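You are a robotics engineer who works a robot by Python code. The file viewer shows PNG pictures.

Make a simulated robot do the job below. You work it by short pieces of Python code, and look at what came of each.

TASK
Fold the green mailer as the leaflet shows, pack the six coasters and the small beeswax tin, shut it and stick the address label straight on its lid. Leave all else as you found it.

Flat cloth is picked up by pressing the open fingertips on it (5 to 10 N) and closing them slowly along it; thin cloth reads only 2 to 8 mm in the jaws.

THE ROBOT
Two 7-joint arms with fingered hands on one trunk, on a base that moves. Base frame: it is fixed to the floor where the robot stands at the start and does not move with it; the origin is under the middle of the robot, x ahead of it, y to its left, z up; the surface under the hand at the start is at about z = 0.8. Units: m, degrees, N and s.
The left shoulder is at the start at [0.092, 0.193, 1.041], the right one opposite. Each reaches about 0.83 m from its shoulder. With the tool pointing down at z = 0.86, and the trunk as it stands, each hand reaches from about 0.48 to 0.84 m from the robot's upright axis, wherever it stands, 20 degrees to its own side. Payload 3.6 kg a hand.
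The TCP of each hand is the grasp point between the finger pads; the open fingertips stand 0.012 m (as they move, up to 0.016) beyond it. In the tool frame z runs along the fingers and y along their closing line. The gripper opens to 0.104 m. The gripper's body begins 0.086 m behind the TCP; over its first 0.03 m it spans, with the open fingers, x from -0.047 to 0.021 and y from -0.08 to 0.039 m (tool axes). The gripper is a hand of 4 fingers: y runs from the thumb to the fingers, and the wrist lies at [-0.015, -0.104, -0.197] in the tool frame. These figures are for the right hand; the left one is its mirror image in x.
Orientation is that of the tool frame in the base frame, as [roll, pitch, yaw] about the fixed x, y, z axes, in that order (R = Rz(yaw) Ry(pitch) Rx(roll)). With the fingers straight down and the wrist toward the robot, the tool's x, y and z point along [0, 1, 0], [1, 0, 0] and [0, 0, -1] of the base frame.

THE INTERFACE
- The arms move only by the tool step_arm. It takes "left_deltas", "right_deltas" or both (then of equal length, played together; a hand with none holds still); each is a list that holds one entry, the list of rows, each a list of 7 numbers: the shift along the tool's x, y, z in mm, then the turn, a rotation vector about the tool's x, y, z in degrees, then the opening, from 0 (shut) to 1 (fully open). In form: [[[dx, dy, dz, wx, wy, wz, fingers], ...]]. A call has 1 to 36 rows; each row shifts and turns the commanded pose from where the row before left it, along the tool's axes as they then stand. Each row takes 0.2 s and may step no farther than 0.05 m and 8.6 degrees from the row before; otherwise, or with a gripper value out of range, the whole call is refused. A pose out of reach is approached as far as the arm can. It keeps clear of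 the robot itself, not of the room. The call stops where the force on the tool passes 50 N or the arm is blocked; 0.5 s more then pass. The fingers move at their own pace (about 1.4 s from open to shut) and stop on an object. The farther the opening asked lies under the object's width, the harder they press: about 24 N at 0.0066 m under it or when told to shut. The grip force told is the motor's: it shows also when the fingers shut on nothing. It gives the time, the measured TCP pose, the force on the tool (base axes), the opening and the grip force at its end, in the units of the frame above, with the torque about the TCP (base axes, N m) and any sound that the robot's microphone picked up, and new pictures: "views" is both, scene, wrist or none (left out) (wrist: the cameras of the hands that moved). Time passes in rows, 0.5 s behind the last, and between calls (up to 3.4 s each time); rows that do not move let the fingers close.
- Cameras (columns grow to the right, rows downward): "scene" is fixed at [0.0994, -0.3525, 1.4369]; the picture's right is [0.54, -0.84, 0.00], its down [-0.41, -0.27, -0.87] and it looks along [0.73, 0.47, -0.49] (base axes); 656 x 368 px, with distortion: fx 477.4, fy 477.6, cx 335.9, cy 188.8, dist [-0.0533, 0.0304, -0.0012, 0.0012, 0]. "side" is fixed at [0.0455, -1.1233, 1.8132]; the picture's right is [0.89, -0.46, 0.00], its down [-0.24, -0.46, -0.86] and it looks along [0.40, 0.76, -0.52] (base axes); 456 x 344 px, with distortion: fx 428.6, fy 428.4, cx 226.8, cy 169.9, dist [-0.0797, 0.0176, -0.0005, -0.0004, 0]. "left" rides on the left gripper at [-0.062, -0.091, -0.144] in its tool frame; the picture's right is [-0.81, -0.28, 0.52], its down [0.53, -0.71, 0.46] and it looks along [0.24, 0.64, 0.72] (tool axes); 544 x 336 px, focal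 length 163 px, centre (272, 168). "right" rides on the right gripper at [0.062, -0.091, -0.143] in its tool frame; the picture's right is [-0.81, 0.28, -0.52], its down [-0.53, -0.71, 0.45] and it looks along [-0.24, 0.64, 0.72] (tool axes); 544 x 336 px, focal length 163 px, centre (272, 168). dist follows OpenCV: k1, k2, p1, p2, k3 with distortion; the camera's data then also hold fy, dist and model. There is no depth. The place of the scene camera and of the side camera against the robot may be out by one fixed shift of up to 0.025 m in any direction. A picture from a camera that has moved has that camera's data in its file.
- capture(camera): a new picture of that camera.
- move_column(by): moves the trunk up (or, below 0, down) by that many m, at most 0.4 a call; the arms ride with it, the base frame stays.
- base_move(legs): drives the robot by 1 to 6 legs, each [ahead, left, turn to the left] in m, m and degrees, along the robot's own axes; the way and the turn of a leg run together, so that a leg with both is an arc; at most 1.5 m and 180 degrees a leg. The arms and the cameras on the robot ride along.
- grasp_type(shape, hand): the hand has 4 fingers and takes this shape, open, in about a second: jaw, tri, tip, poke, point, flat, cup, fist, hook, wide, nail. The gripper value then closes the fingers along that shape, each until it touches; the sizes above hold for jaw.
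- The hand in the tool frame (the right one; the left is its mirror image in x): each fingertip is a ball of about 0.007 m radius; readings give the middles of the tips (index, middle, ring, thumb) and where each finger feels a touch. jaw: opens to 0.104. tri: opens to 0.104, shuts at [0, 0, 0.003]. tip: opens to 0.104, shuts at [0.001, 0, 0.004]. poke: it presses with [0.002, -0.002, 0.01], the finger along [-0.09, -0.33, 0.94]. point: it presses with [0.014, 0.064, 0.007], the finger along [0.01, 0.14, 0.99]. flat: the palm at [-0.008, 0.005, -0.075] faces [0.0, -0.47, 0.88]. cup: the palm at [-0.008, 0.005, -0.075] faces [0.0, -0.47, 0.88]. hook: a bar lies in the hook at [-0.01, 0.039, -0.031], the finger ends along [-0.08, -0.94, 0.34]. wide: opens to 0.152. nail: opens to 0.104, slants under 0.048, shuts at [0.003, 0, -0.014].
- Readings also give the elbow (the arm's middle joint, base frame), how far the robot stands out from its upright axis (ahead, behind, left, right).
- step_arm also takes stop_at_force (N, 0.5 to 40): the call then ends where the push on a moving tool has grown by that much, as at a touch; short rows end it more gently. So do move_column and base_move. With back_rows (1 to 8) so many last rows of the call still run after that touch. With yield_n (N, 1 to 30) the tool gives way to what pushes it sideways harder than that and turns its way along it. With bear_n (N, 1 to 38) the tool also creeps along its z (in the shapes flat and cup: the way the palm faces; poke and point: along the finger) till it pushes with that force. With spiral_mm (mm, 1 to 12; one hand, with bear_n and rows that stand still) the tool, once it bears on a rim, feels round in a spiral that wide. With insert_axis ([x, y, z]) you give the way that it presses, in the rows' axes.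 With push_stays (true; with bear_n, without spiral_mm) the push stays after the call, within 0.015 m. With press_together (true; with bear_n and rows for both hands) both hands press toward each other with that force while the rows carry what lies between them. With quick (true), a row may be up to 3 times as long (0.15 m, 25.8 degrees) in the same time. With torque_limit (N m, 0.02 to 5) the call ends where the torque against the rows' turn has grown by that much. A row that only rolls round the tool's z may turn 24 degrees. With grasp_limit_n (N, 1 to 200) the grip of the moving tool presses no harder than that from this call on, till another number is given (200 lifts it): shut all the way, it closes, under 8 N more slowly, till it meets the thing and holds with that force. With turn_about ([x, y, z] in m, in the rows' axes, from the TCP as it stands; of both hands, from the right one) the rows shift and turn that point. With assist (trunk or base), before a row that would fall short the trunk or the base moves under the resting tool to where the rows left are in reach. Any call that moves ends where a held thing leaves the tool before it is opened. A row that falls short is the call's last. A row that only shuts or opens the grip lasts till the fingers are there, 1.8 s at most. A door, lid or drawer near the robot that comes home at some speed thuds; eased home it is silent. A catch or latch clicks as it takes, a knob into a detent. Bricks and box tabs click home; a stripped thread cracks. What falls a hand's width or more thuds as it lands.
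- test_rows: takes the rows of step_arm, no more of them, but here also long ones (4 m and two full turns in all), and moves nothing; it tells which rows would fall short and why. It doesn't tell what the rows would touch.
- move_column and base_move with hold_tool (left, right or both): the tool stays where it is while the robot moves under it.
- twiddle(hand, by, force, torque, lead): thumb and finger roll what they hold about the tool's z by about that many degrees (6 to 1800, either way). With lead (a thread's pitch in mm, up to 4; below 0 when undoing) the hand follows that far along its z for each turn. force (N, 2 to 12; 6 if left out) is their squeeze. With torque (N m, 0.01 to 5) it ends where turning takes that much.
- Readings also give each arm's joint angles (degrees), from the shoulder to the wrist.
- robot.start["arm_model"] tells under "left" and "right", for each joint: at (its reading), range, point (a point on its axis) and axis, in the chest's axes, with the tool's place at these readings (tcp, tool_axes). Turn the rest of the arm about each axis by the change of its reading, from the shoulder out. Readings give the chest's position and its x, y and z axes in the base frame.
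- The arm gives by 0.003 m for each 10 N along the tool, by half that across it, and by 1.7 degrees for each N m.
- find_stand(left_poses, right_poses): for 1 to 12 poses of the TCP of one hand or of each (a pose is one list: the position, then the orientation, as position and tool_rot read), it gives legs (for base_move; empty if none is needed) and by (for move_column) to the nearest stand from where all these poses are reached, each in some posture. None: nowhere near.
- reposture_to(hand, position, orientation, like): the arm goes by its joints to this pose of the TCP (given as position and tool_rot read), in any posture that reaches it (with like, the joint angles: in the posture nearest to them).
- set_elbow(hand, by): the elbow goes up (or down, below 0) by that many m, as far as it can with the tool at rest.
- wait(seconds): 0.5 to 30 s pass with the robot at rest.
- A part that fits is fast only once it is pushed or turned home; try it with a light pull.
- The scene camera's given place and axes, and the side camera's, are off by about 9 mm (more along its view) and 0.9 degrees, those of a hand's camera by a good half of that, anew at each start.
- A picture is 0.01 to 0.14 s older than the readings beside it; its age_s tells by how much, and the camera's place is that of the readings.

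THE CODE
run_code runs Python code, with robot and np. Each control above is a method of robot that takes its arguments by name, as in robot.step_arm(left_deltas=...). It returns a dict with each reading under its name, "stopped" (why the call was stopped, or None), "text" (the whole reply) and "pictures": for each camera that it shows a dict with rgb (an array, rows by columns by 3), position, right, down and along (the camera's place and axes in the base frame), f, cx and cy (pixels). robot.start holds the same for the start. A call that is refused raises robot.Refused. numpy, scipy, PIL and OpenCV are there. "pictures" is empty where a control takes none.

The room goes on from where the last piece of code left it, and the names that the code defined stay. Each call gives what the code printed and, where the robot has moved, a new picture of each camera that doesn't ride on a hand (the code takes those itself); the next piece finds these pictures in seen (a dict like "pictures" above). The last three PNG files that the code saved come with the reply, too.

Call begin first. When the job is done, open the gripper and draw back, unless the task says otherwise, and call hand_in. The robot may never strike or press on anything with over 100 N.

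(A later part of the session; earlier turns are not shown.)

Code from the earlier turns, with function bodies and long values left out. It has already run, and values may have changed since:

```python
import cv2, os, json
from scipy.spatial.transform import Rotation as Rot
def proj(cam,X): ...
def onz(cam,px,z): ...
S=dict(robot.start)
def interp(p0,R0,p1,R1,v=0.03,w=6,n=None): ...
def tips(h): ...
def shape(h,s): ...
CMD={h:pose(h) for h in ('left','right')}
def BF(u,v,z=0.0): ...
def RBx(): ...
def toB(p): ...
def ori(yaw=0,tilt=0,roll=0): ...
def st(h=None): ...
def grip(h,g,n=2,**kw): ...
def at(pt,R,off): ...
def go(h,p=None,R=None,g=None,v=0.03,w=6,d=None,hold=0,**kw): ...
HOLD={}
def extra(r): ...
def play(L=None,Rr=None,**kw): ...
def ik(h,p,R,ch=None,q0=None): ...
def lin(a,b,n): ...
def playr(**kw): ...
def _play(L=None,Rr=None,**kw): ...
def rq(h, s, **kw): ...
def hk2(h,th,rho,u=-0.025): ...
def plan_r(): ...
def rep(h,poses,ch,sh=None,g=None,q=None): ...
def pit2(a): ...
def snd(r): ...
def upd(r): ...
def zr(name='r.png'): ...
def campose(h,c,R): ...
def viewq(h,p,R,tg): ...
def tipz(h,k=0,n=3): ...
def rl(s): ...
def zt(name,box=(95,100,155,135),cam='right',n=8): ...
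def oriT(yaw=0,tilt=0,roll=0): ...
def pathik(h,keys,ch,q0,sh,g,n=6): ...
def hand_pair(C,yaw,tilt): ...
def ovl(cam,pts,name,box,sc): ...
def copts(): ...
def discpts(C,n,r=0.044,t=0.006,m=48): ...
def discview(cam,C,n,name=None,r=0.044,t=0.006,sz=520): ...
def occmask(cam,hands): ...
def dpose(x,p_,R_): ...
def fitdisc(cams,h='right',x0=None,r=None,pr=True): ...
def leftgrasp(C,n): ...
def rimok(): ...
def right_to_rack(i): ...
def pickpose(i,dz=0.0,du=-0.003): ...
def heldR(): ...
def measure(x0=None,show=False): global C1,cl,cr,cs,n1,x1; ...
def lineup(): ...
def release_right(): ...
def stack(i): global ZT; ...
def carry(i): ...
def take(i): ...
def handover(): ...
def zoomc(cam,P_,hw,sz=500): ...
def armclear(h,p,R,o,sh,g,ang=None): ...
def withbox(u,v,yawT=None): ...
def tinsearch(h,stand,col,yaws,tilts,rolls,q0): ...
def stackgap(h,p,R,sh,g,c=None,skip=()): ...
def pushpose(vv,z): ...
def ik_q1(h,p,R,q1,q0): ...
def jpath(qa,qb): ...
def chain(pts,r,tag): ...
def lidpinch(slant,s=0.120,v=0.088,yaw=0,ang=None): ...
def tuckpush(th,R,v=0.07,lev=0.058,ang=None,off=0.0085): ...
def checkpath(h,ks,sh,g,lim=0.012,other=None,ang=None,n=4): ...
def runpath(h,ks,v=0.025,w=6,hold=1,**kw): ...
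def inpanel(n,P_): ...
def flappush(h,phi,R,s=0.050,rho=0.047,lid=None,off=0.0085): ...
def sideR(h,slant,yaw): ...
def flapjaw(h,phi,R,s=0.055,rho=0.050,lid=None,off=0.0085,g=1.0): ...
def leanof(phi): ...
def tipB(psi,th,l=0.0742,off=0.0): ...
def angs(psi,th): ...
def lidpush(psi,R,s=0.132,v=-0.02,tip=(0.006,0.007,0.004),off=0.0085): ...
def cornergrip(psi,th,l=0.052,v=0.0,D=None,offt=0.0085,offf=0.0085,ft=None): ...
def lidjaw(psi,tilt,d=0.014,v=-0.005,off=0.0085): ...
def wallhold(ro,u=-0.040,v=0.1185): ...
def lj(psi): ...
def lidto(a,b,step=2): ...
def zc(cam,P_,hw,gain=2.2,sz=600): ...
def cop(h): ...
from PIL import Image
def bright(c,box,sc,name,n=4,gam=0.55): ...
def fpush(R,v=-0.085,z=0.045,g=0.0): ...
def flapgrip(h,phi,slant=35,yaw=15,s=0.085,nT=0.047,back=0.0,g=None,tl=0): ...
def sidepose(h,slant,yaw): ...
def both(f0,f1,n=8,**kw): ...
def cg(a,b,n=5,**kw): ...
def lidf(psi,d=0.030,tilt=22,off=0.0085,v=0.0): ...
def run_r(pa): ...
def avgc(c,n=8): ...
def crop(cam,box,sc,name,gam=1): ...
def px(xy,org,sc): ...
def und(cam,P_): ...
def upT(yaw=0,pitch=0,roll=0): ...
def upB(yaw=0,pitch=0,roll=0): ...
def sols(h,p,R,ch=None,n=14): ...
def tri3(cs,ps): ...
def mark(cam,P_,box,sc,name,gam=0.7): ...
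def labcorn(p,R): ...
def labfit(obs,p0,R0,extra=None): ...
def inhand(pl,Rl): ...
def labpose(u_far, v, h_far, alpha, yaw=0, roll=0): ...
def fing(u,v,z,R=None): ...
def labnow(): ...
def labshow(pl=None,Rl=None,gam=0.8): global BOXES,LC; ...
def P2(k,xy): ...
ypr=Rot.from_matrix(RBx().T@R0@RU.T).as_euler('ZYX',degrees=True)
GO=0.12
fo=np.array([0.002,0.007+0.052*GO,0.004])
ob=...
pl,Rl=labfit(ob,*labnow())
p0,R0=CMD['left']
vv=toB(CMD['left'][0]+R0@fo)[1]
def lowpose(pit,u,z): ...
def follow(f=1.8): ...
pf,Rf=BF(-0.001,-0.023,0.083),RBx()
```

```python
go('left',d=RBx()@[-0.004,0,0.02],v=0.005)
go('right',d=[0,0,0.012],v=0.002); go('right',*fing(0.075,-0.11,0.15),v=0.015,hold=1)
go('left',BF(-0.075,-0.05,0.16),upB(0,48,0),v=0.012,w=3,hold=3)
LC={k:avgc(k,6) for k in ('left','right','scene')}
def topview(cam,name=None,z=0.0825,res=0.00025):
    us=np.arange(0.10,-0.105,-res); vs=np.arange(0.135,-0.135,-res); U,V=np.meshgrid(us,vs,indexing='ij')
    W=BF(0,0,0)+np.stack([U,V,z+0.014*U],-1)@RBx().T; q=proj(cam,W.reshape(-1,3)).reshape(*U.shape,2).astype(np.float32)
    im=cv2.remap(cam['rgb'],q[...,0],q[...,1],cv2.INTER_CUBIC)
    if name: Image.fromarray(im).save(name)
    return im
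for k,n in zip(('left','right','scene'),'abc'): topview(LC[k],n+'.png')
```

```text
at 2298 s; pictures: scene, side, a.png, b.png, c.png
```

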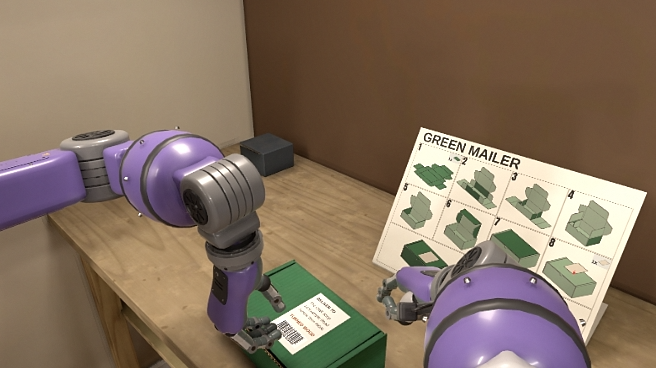

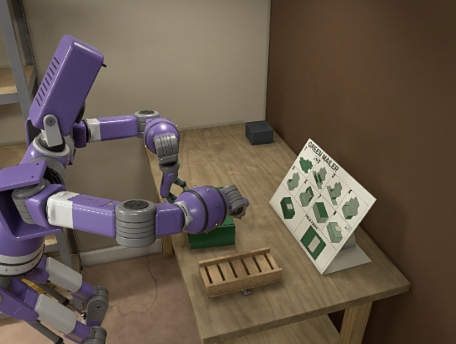

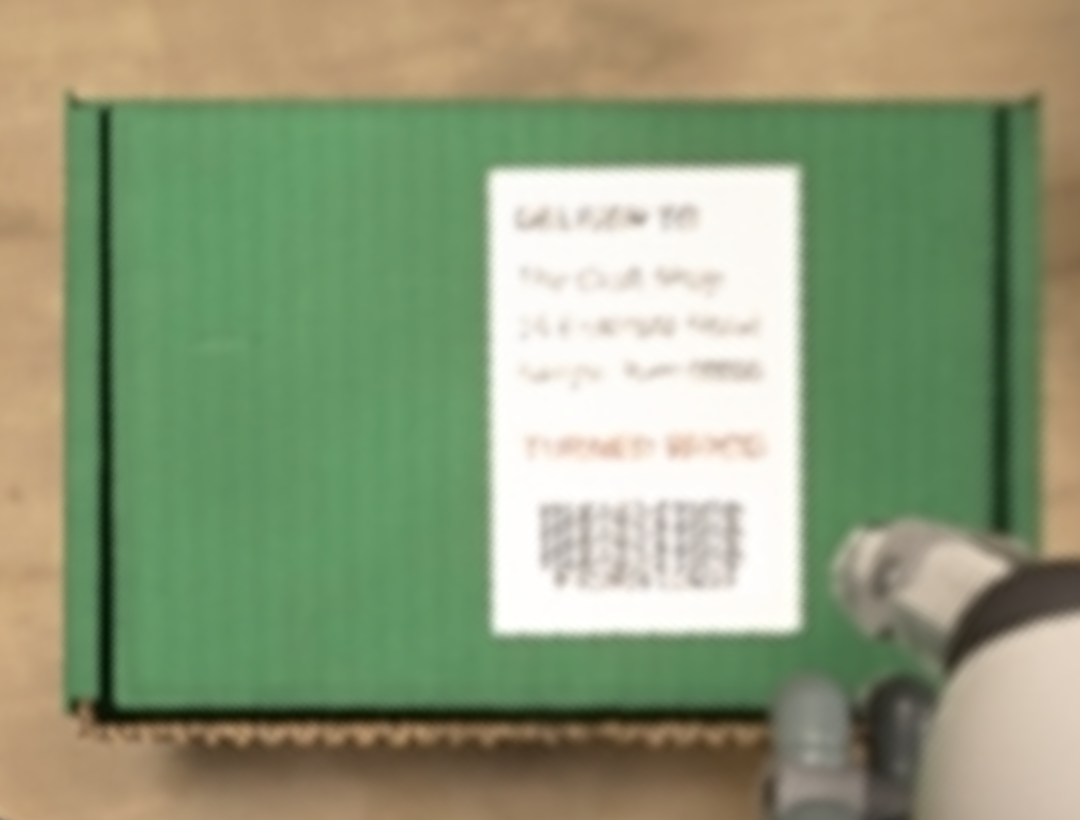

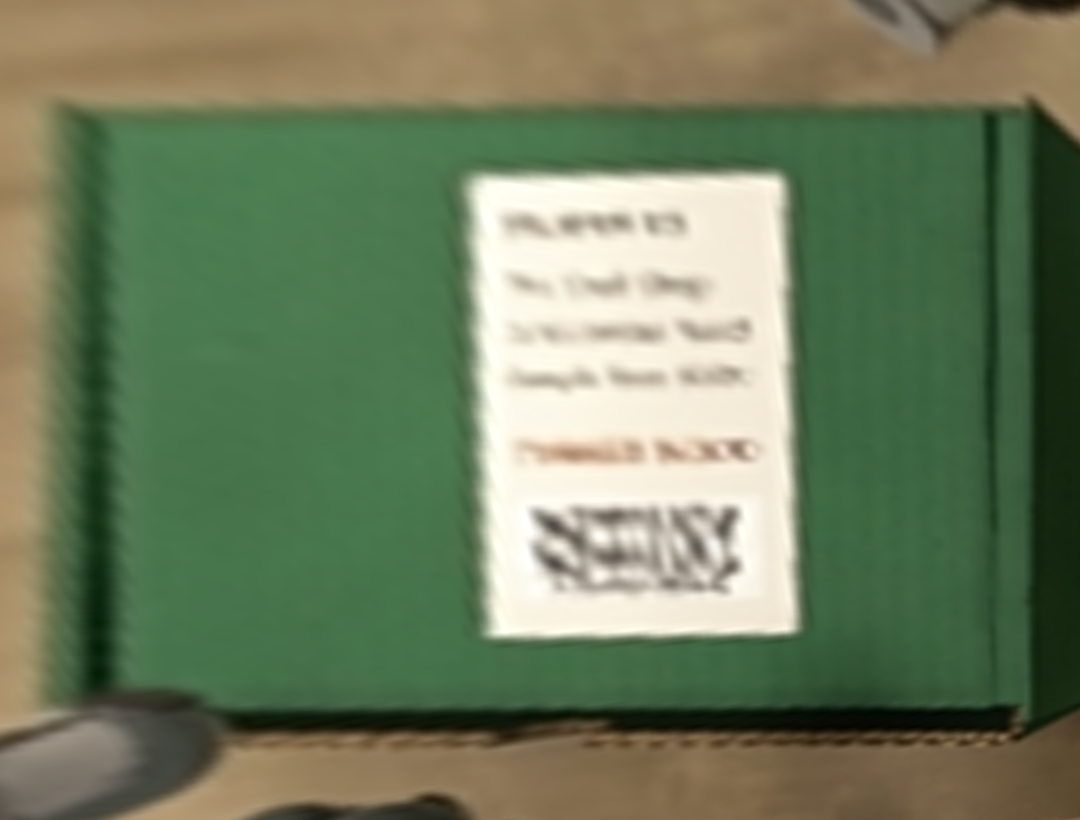

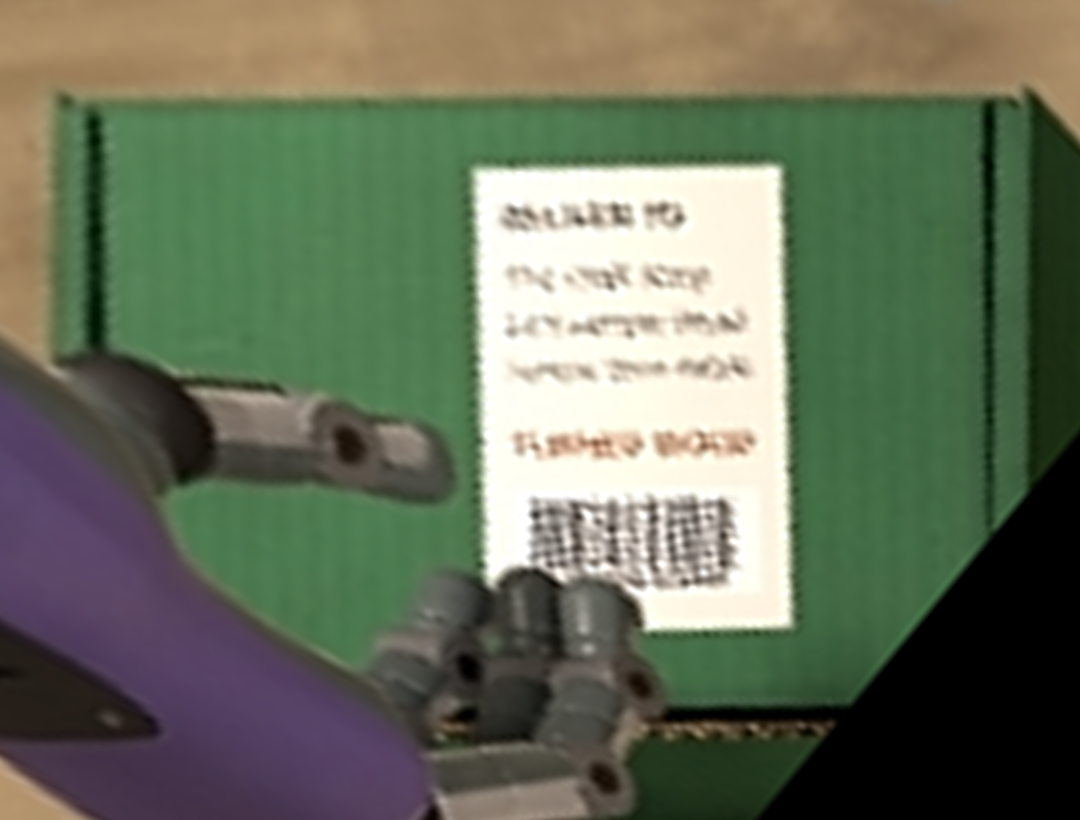

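```python
ks=[CMD['left'],(BF(-0.06,0.10,0.20),upB(0,40,0)),(BF(-0.03,0.25,0.20),upB(-10,30,0))]
if checkpath('left',ks,'jaw',GO,lim=0.02): runpath('left',ks,v=0.02,w=4)
go('right',d=[0,0,0.02],v=0.02); shape('right','poke'); PK=np.array(S['right_fingertips'])[0]; print(np.array(S['right_fingertips']))
RK=ori(25,17,0)
def pk(u,v,z): return at(BF(u,v,z),RK,PK),RK
for u in (-0.04,0,0.04): print(ik('right',*pk(u,-0.024,0.09))[0].round(0))
go('right',*pk(0,-0.024,0.125),v=0.015,w=4,hold=2)
def dab(u,v,f=10):
    go('right',*pk(u,v,0.100),v=0.008); go('right',*pk(u,v,0.0905),v=0.003,hold=3)
    for i in range(14):
        if 'right_mean force' not in S: go('right',hold=3)
        F=np.array(S['right_mean force'])@RBx()
        if F[2]>f-1: break
        go('right',d=[0,0,-float(np.clip((f-F[2])/2500,0.001,0.0025))],v=0.001,hold=3)
    go('right',hold=6); print((u,v),(np.array(S['right_mean force'])@RBx()).round(1),toB(tips('right')[0]),S.get('right_touch'))
    p=CMD['right'][0].copy(); p[2]=pk(u,v,0.100)[0][2]; go('right',p,v=0.003)
dab(0,-0.024)
LC={k:avgc(k,4) for k in ('right','scene')}; topview(LC['right'],'b.png'); topview(LC['scene'],'c.png');
```

```text
every row is in reach
[[ 0.0022  0.0025  0.0042]
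 [-0.0091 -0.0029 -0.0455]
 [-0.0251 -0.0067 -0.0488]
 [ 0.0124  0.     -0.0376]]
[ 110.   28. -101.  118.   21.  -66.   85.]
[ 115.   26. -105.  110.   24.  -58.   85.]
[ 119.   23. -110.  101.   28.  -50.   86.]
(0, -0.024) [-3.4 -2.2 10.4] [-0.0023 -0.0245  0.0894] [[0.0053, 0.0048, 0.0115], None, None, None]
at 2318 s; pictures: scene, side, b.png, c.png
```

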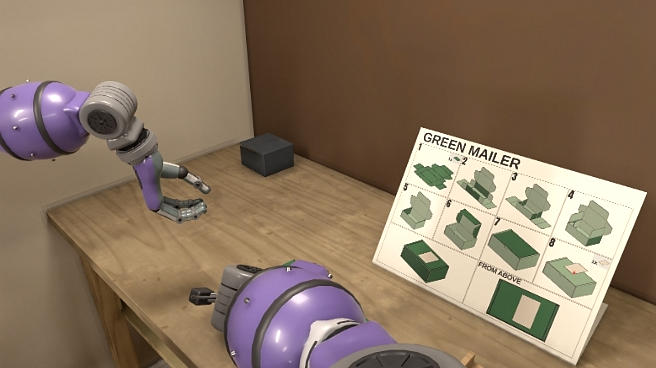

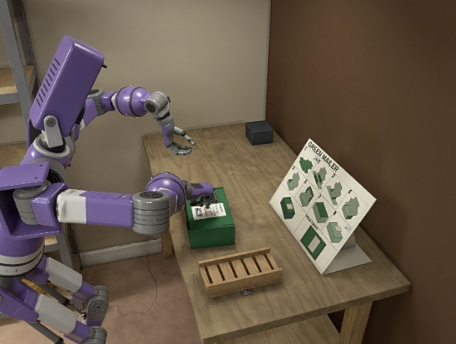

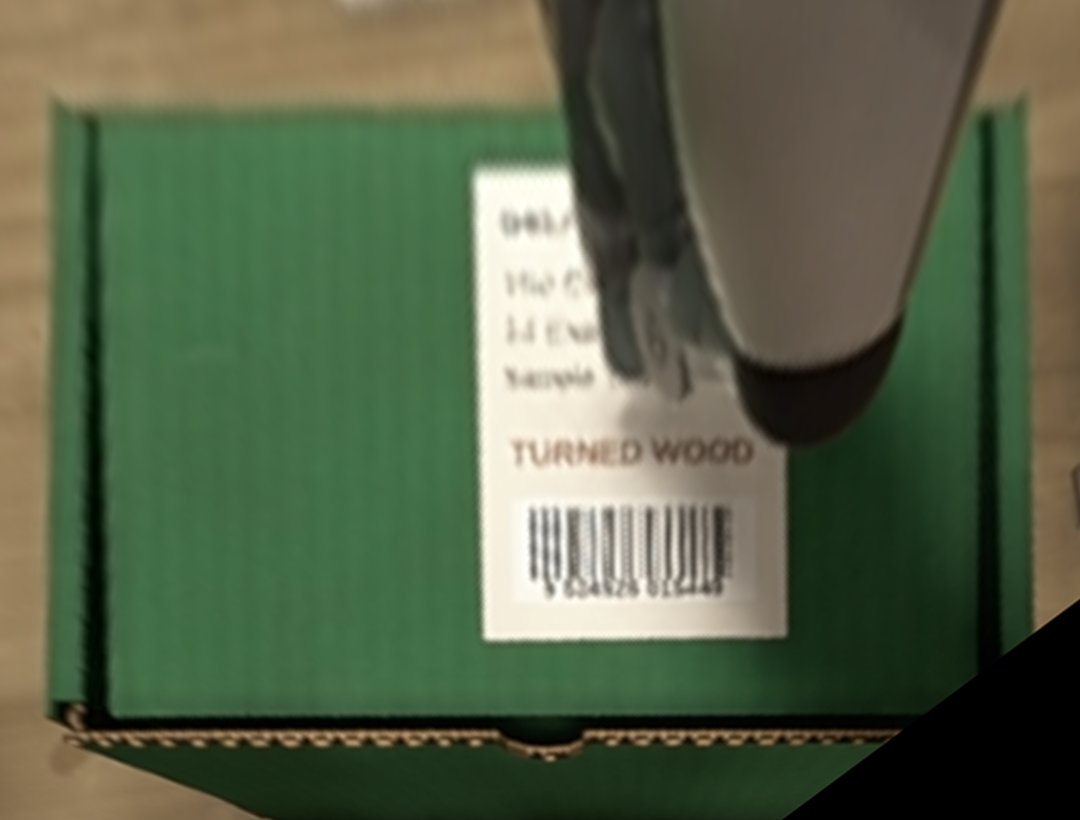

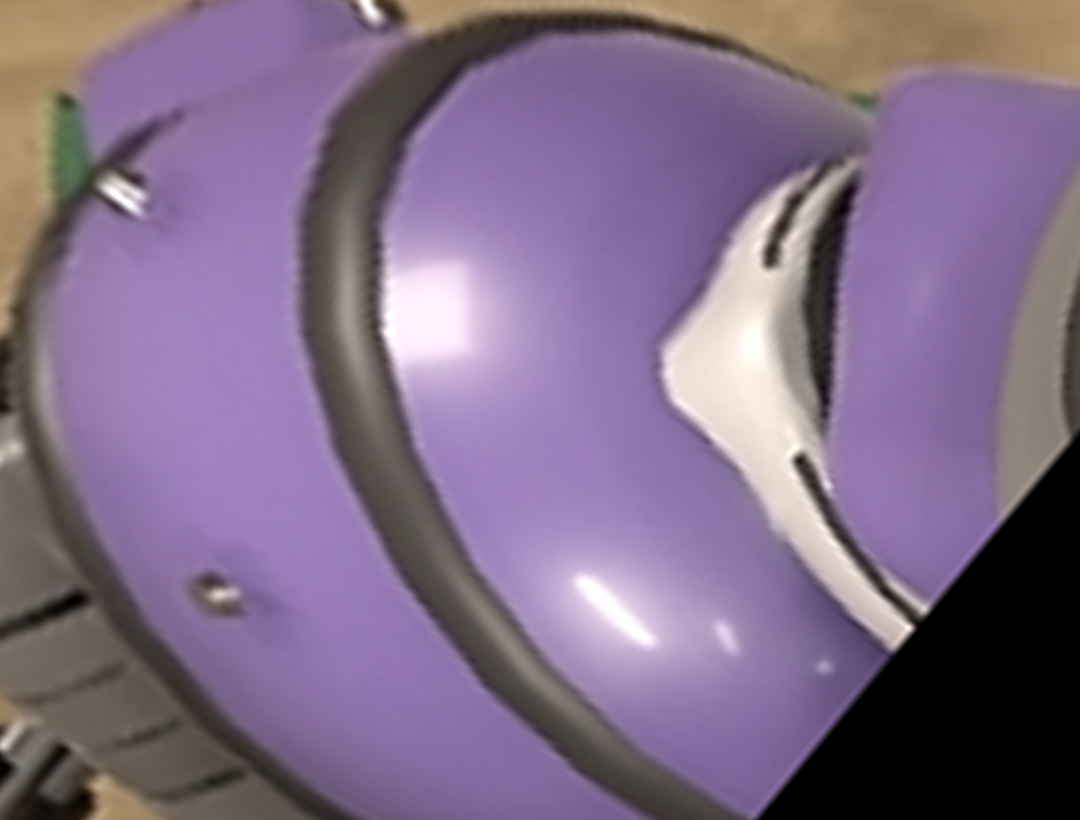

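```python
for u,v in ((0.042,0.0),(0.042,-0.024),(0.042,-0.048),(0.0,-0.048),(-0.043,-0.048),(-0.043,-0.024),(-0.043,0.0),(0.0,0.0)): dab(u,v,9)
go('right',*pk(0.06,-0.08,0.14),v=0.012,hold=3)
LC={k:avgc(k,4) for k in ('right',)}; topview(LC['right'],'b.png');
```

```text
(0.042, 0.0) [2.8 0.3 9.8] [ 0.0349 -0.0026  0.0903] [[0.0062, -0.0037, 0.0089], None, None, None]
(0.042, -0.024) [-2.3 -1.6  9. ] [ 0.0381 -0.0248  0.0895] [[0.0055, 0.0044, 0.0114], None, None, None]
(0.042, -0.048) [-3.5 -1.8  9.2] [ 0.0419 -0.0464  0.0893] [[0.0033, 0.0073, 0.011], None, None, None]
(0.0, -0.048) [-1.9 -2.   9.3] [-0.0033 -0.0497  0.0881] [[0.0047, 0.0051, 0.0094], None, None, None]
(-0.043, -0.048) [-1.6 -2.3  9.8] [-0.0455 -0.0484  0.0873] [[0.0052, 0.0044, 0.0111], None, None, None]
(-0.043, -0.024) [-1.6 -1.4 11.7] [-0.0448 -0.0243  0.0873] [[0.005, 0.004, 0.0111], None, None, None]
(-0.043, 0.0) [-1.6 -1.8  9.4] [-0.0446 -0.0006  0.0869] [[0.0053, 0.0043, 0.011], None, None, None]
(0.0, 0.0) [ 0.5 -0.7  8.5] [ 0.0002 -0.0003  0.089 ] [[0.0056, 0.0034, 0.0105], None, None, None]
at 2410 s; pictures: scene, side, b.png
```

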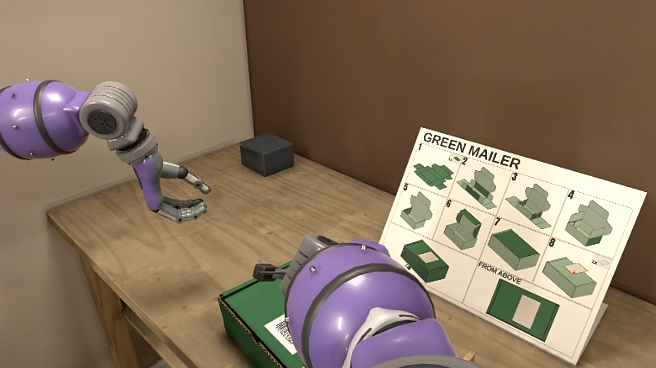

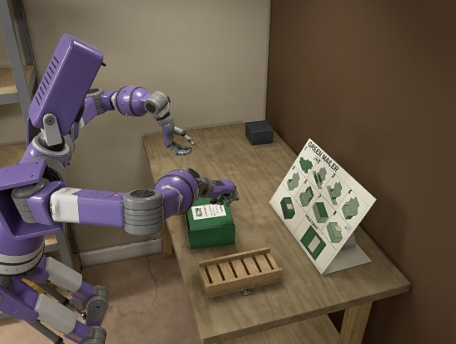

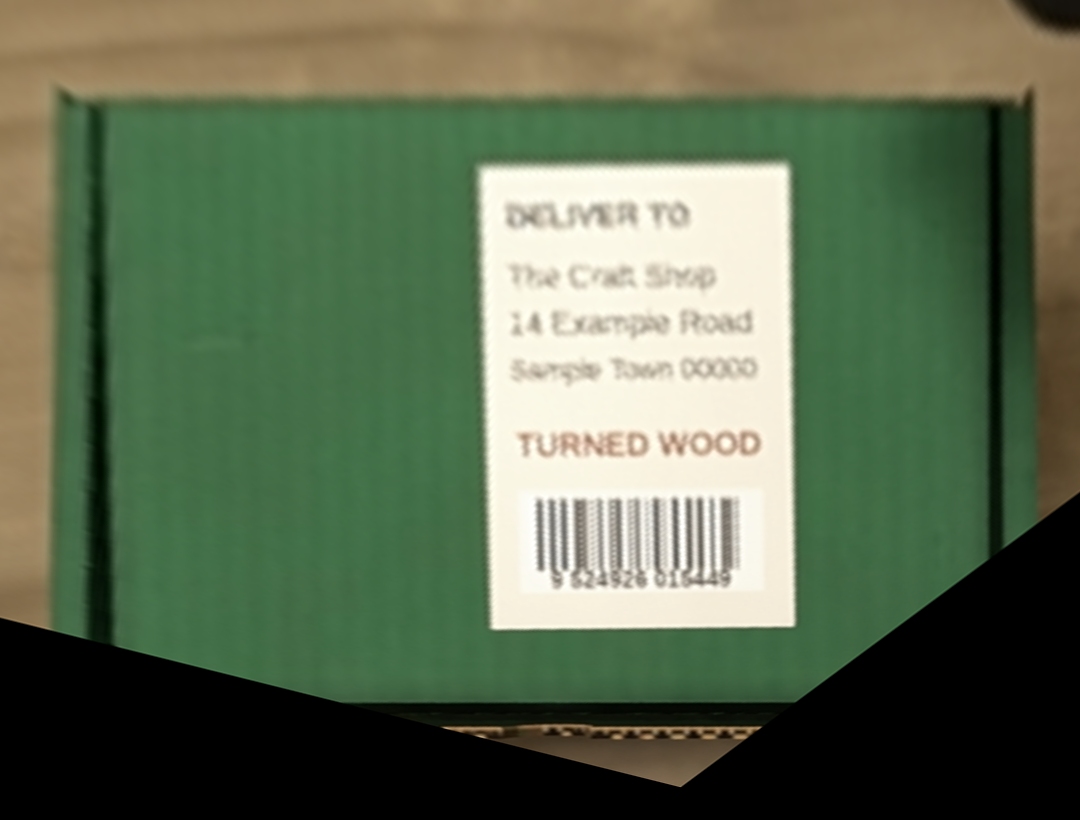

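```python
def labmeas(cam):
    im=topview(cam); m=((im.min(2)>150)).astype(np.uint8); m[:, :400]=0; m[:,900:]=0; m[:120]=0; m[690:]=0
    m=cv2.morphologyEx(m,cv2.MORPH_CLOSE,np.ones((25,25),np.uint8)); cs,_=cv2.findContours(m,cv2.RETR_EXTERNAL,cv2.CHAIN_APPROX_NONE); r=cv2.minAreaRect(max(cs,key=cv2.contourArea))
    print('centre u %.4f v %.4f size'%(0.1-r[0][1]*0.00025,0.135-r[0][0]*0.00025),np.round(np.array(r[1])*0.25,1),'ang %.2f'%((r[2]+45)%90-45))
labmeas(LC['right'])
go('right',*pk(-0.04,-0.024,0.100),v=0.012); go('right',*pk(-0.04,-0.024,0.0885),v=0.003,hold=3)
for i in range(8):
    F=np.array(S['right_mean force'])@RBx()
    if F[2]>2.5: break
    go('right',d=[0,0,-0.001],v=0.001,hold=3)
print(F.round(1))
for d in ([0,-0.008,0],[0,0.008,0],[0.02,0,0.0006],[0.03,0,0.0009],[0.03,0,0.0009]):
    go('right',d=RBx()@d,v=0.003,hold=3); print((np.array(S['right_mean force'])@RBx()).round(1),toB(tips('right')[0]))
go('right',d=[0,0,0.012],v=0.003); go('right',*pk(0.06,-0.08,0.14),v=0.012,hold=3)
LC={k:avgc(k,4) for k in ('right',)}; topview(LC['right'],'b.png'); labmeas(LC['right'])
```

```text
centre u 0.0010 v -0.0242 size [116.   77.6] ang -0.74
[-0.1  0.5  3.8]
[0.3 1.  3.2] [-0.0418 -0.0305  0.0865]
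[-0.2 -1.1  3.1] [-0.0425 -0.0235  0.0872]
[-0.7  0.   4.1] [-0.0171 -0.0205  0.0867]
[0.6 0.2 2.6] [ 0.008  -0.0249  0.0878]
[-0.9 -0.5  2.2] [ 0.041  -0.0239  0.0902]
centre u 0.0001 v -0.0237 size [115.5  77.3] ang -0.84
at 2432 s; pictures: scene, side, b.png
```

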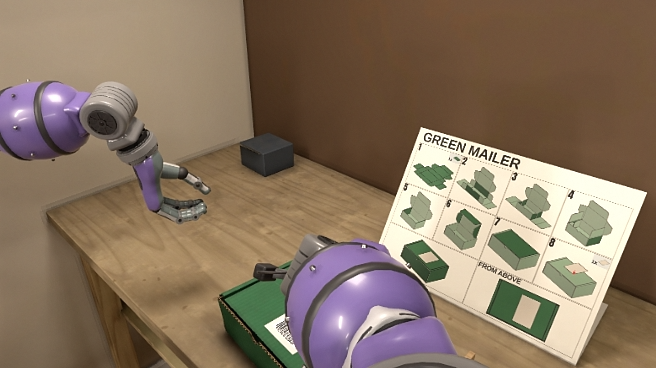

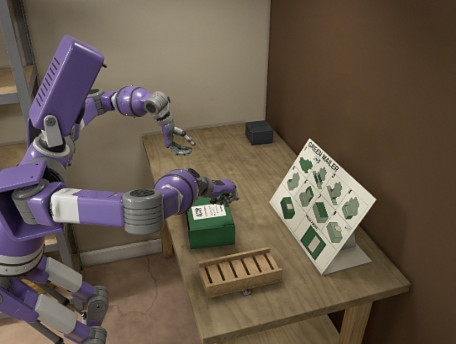

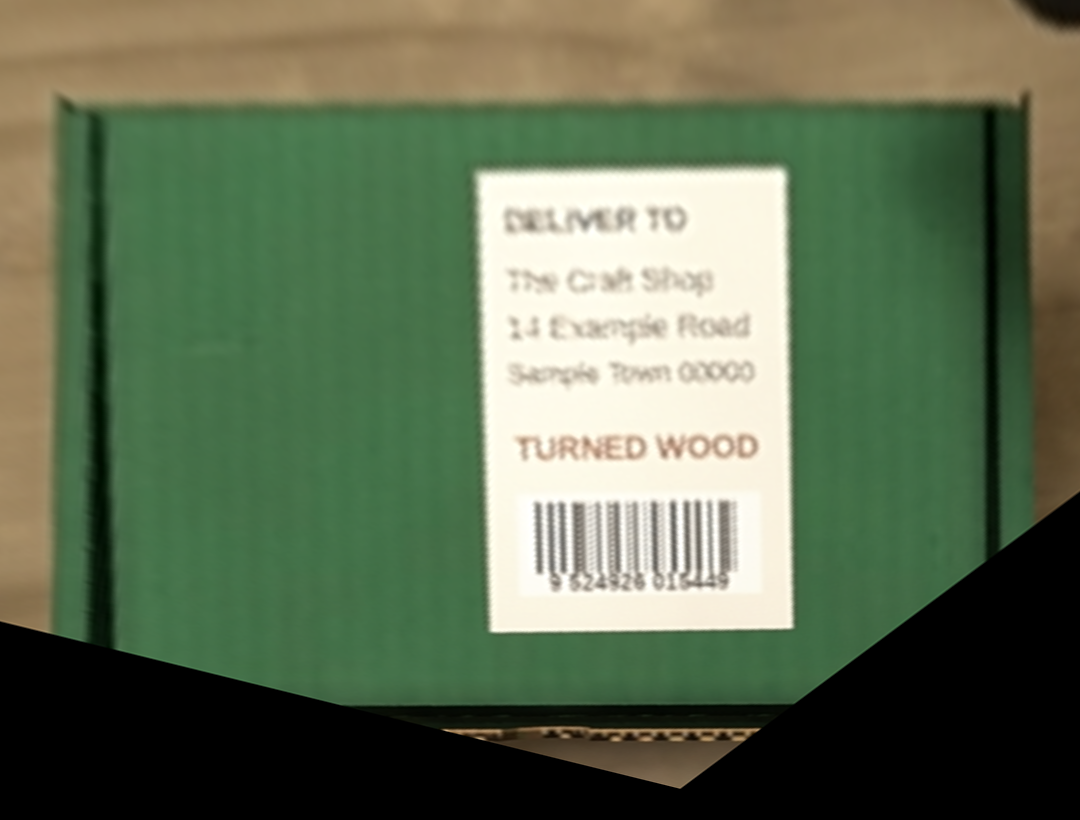

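```python
ks=[CMD['right'],(BF(0.02,-0.18,0.20),ori(25,17,5)),(BF(-0.03,-0.34,0.22),ori(30,20,15))]
if checkpath('right',ks,'poke',None,lim=0.02): runpath('right',ks,v=0.025,w=5)
shape('right','jaw'); grip('right',1.0,3)
go('left',BF(-0.04,0.30,0.26),upB(-10,30,0),v=0.02); grip('left',1.0,4,grasp_limit_n=200)
A0=avgc('scene',6); r=robot.wait(seconds=25); upd(r); extra(r); A1=avgc('scene',6); st()
crop(A1,(205,250,400,368),6,'a.png',0.75); Rr_=avgc('right',4); crop(Rr_,(0,0,544,336),2,'b.png',0.8)
d=np.abs(A0['rgb'][255:368,215:390].astype(float)-A1['rgb'][255:368,215:390]).mean(2); print(d.mean(),d.max())
s0=robot.start['pictures']; print(list(s0))
sd=avgc('side',4)['rgb']
if 'side' in s0:
    top=np.hstack([s0['side']['rgb'],sd]); bot=np.hstack([s0['scene']['rgb'],A1['rgb']]); top=cv2.resize(top,(bot.shape[1],int(top.shape[0]*bot.shape[1]/top.shape[1])),interpolation=cv2.INTER_CUBIC); Image.fromarray(np.vstack([top,bot])).save('c.png')
```

```text
every row is in reach
  L B [-0.039   0.2996  0.2611] err mm [ 1.  -0.4  1.1] deg 0.3 F_B [ 0. -0. -0.] w 0.0961 gf 0.0 touch None
  R B [-0.0272 -0.3401  0.2216] err mm [ 2.8 -0.1  1.6] deg 0.1 F_B [ 0.   0.  -0.1] w 0.1011 gf 0.0 touch None
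0.37028234302570584 2.0
['scene', 'right', 'left', 'side']
at 2474 s; pictures: scene, side, a.png, b.png, c.png
```

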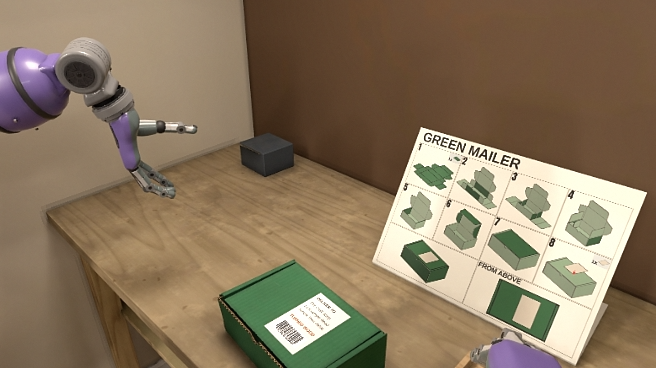

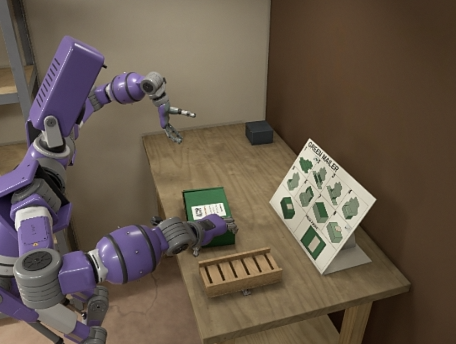

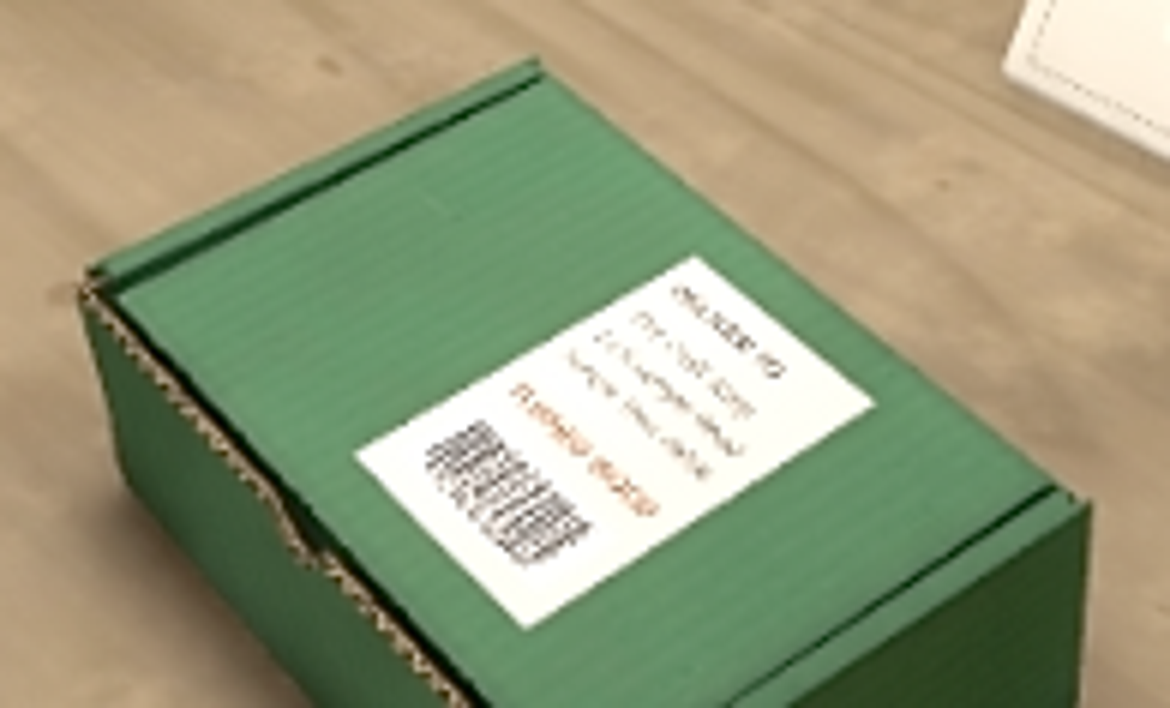

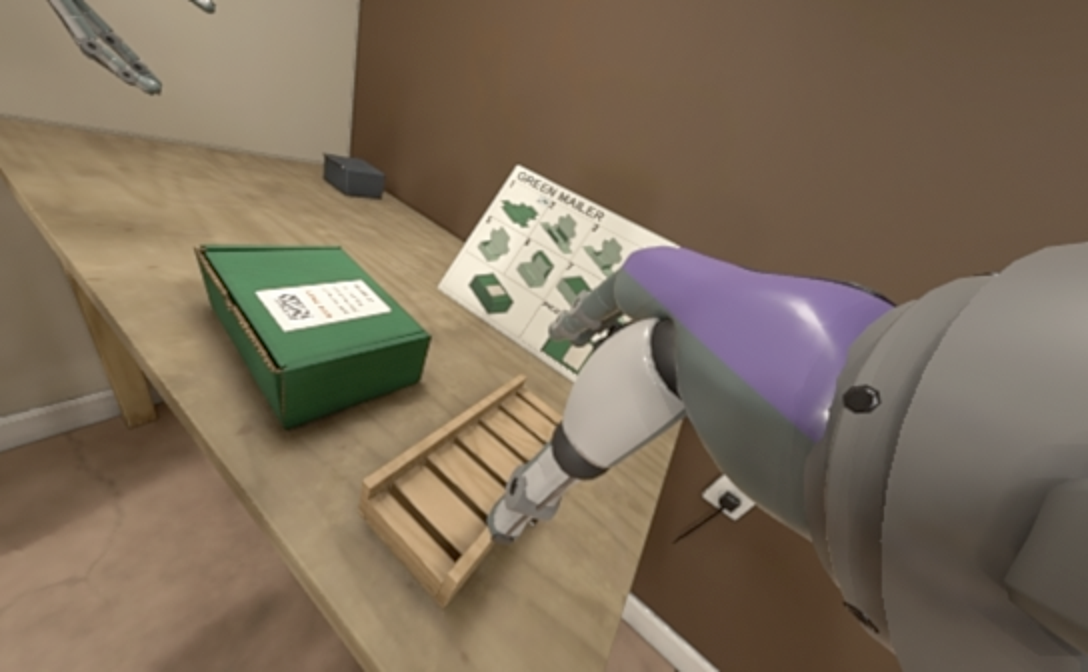

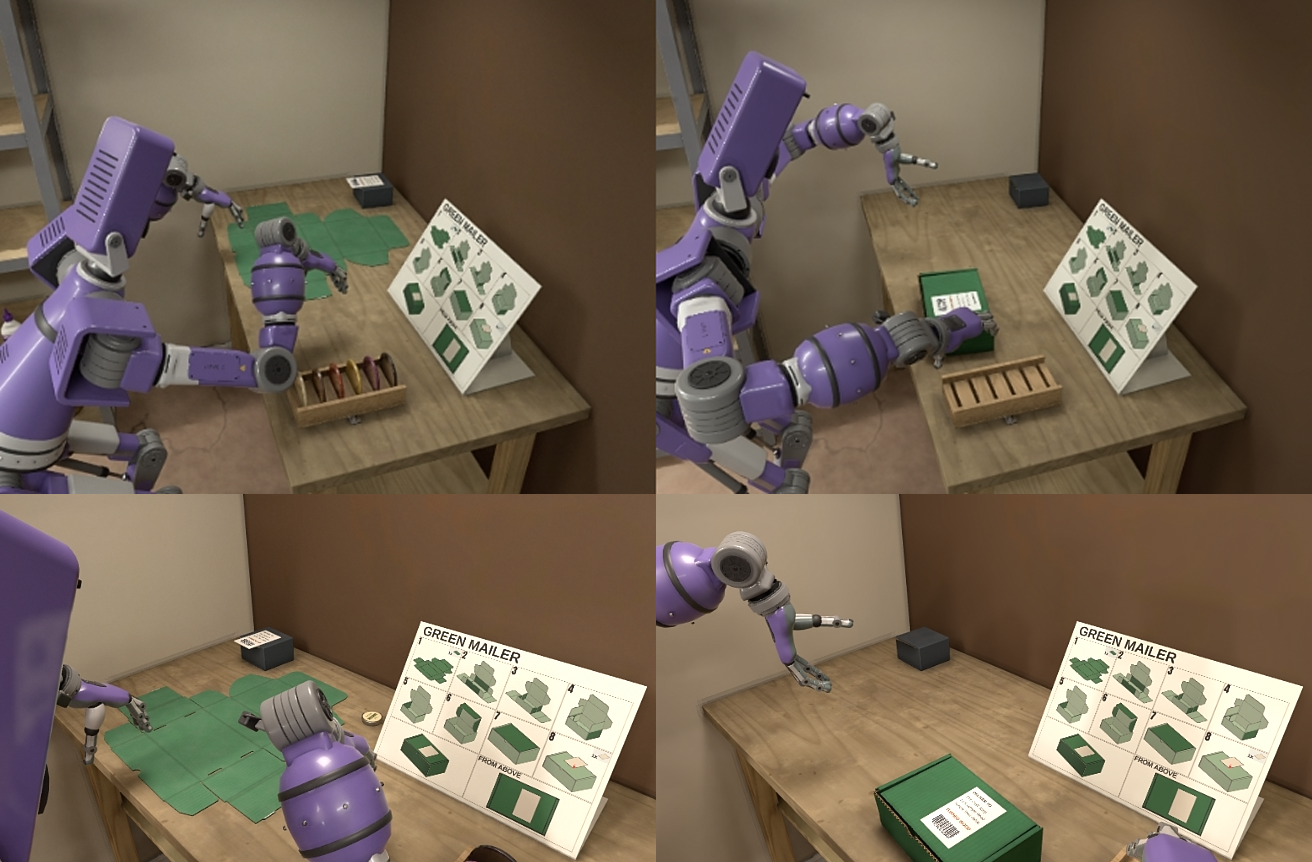

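Request:
hand_in()

```text
Handed in.
```

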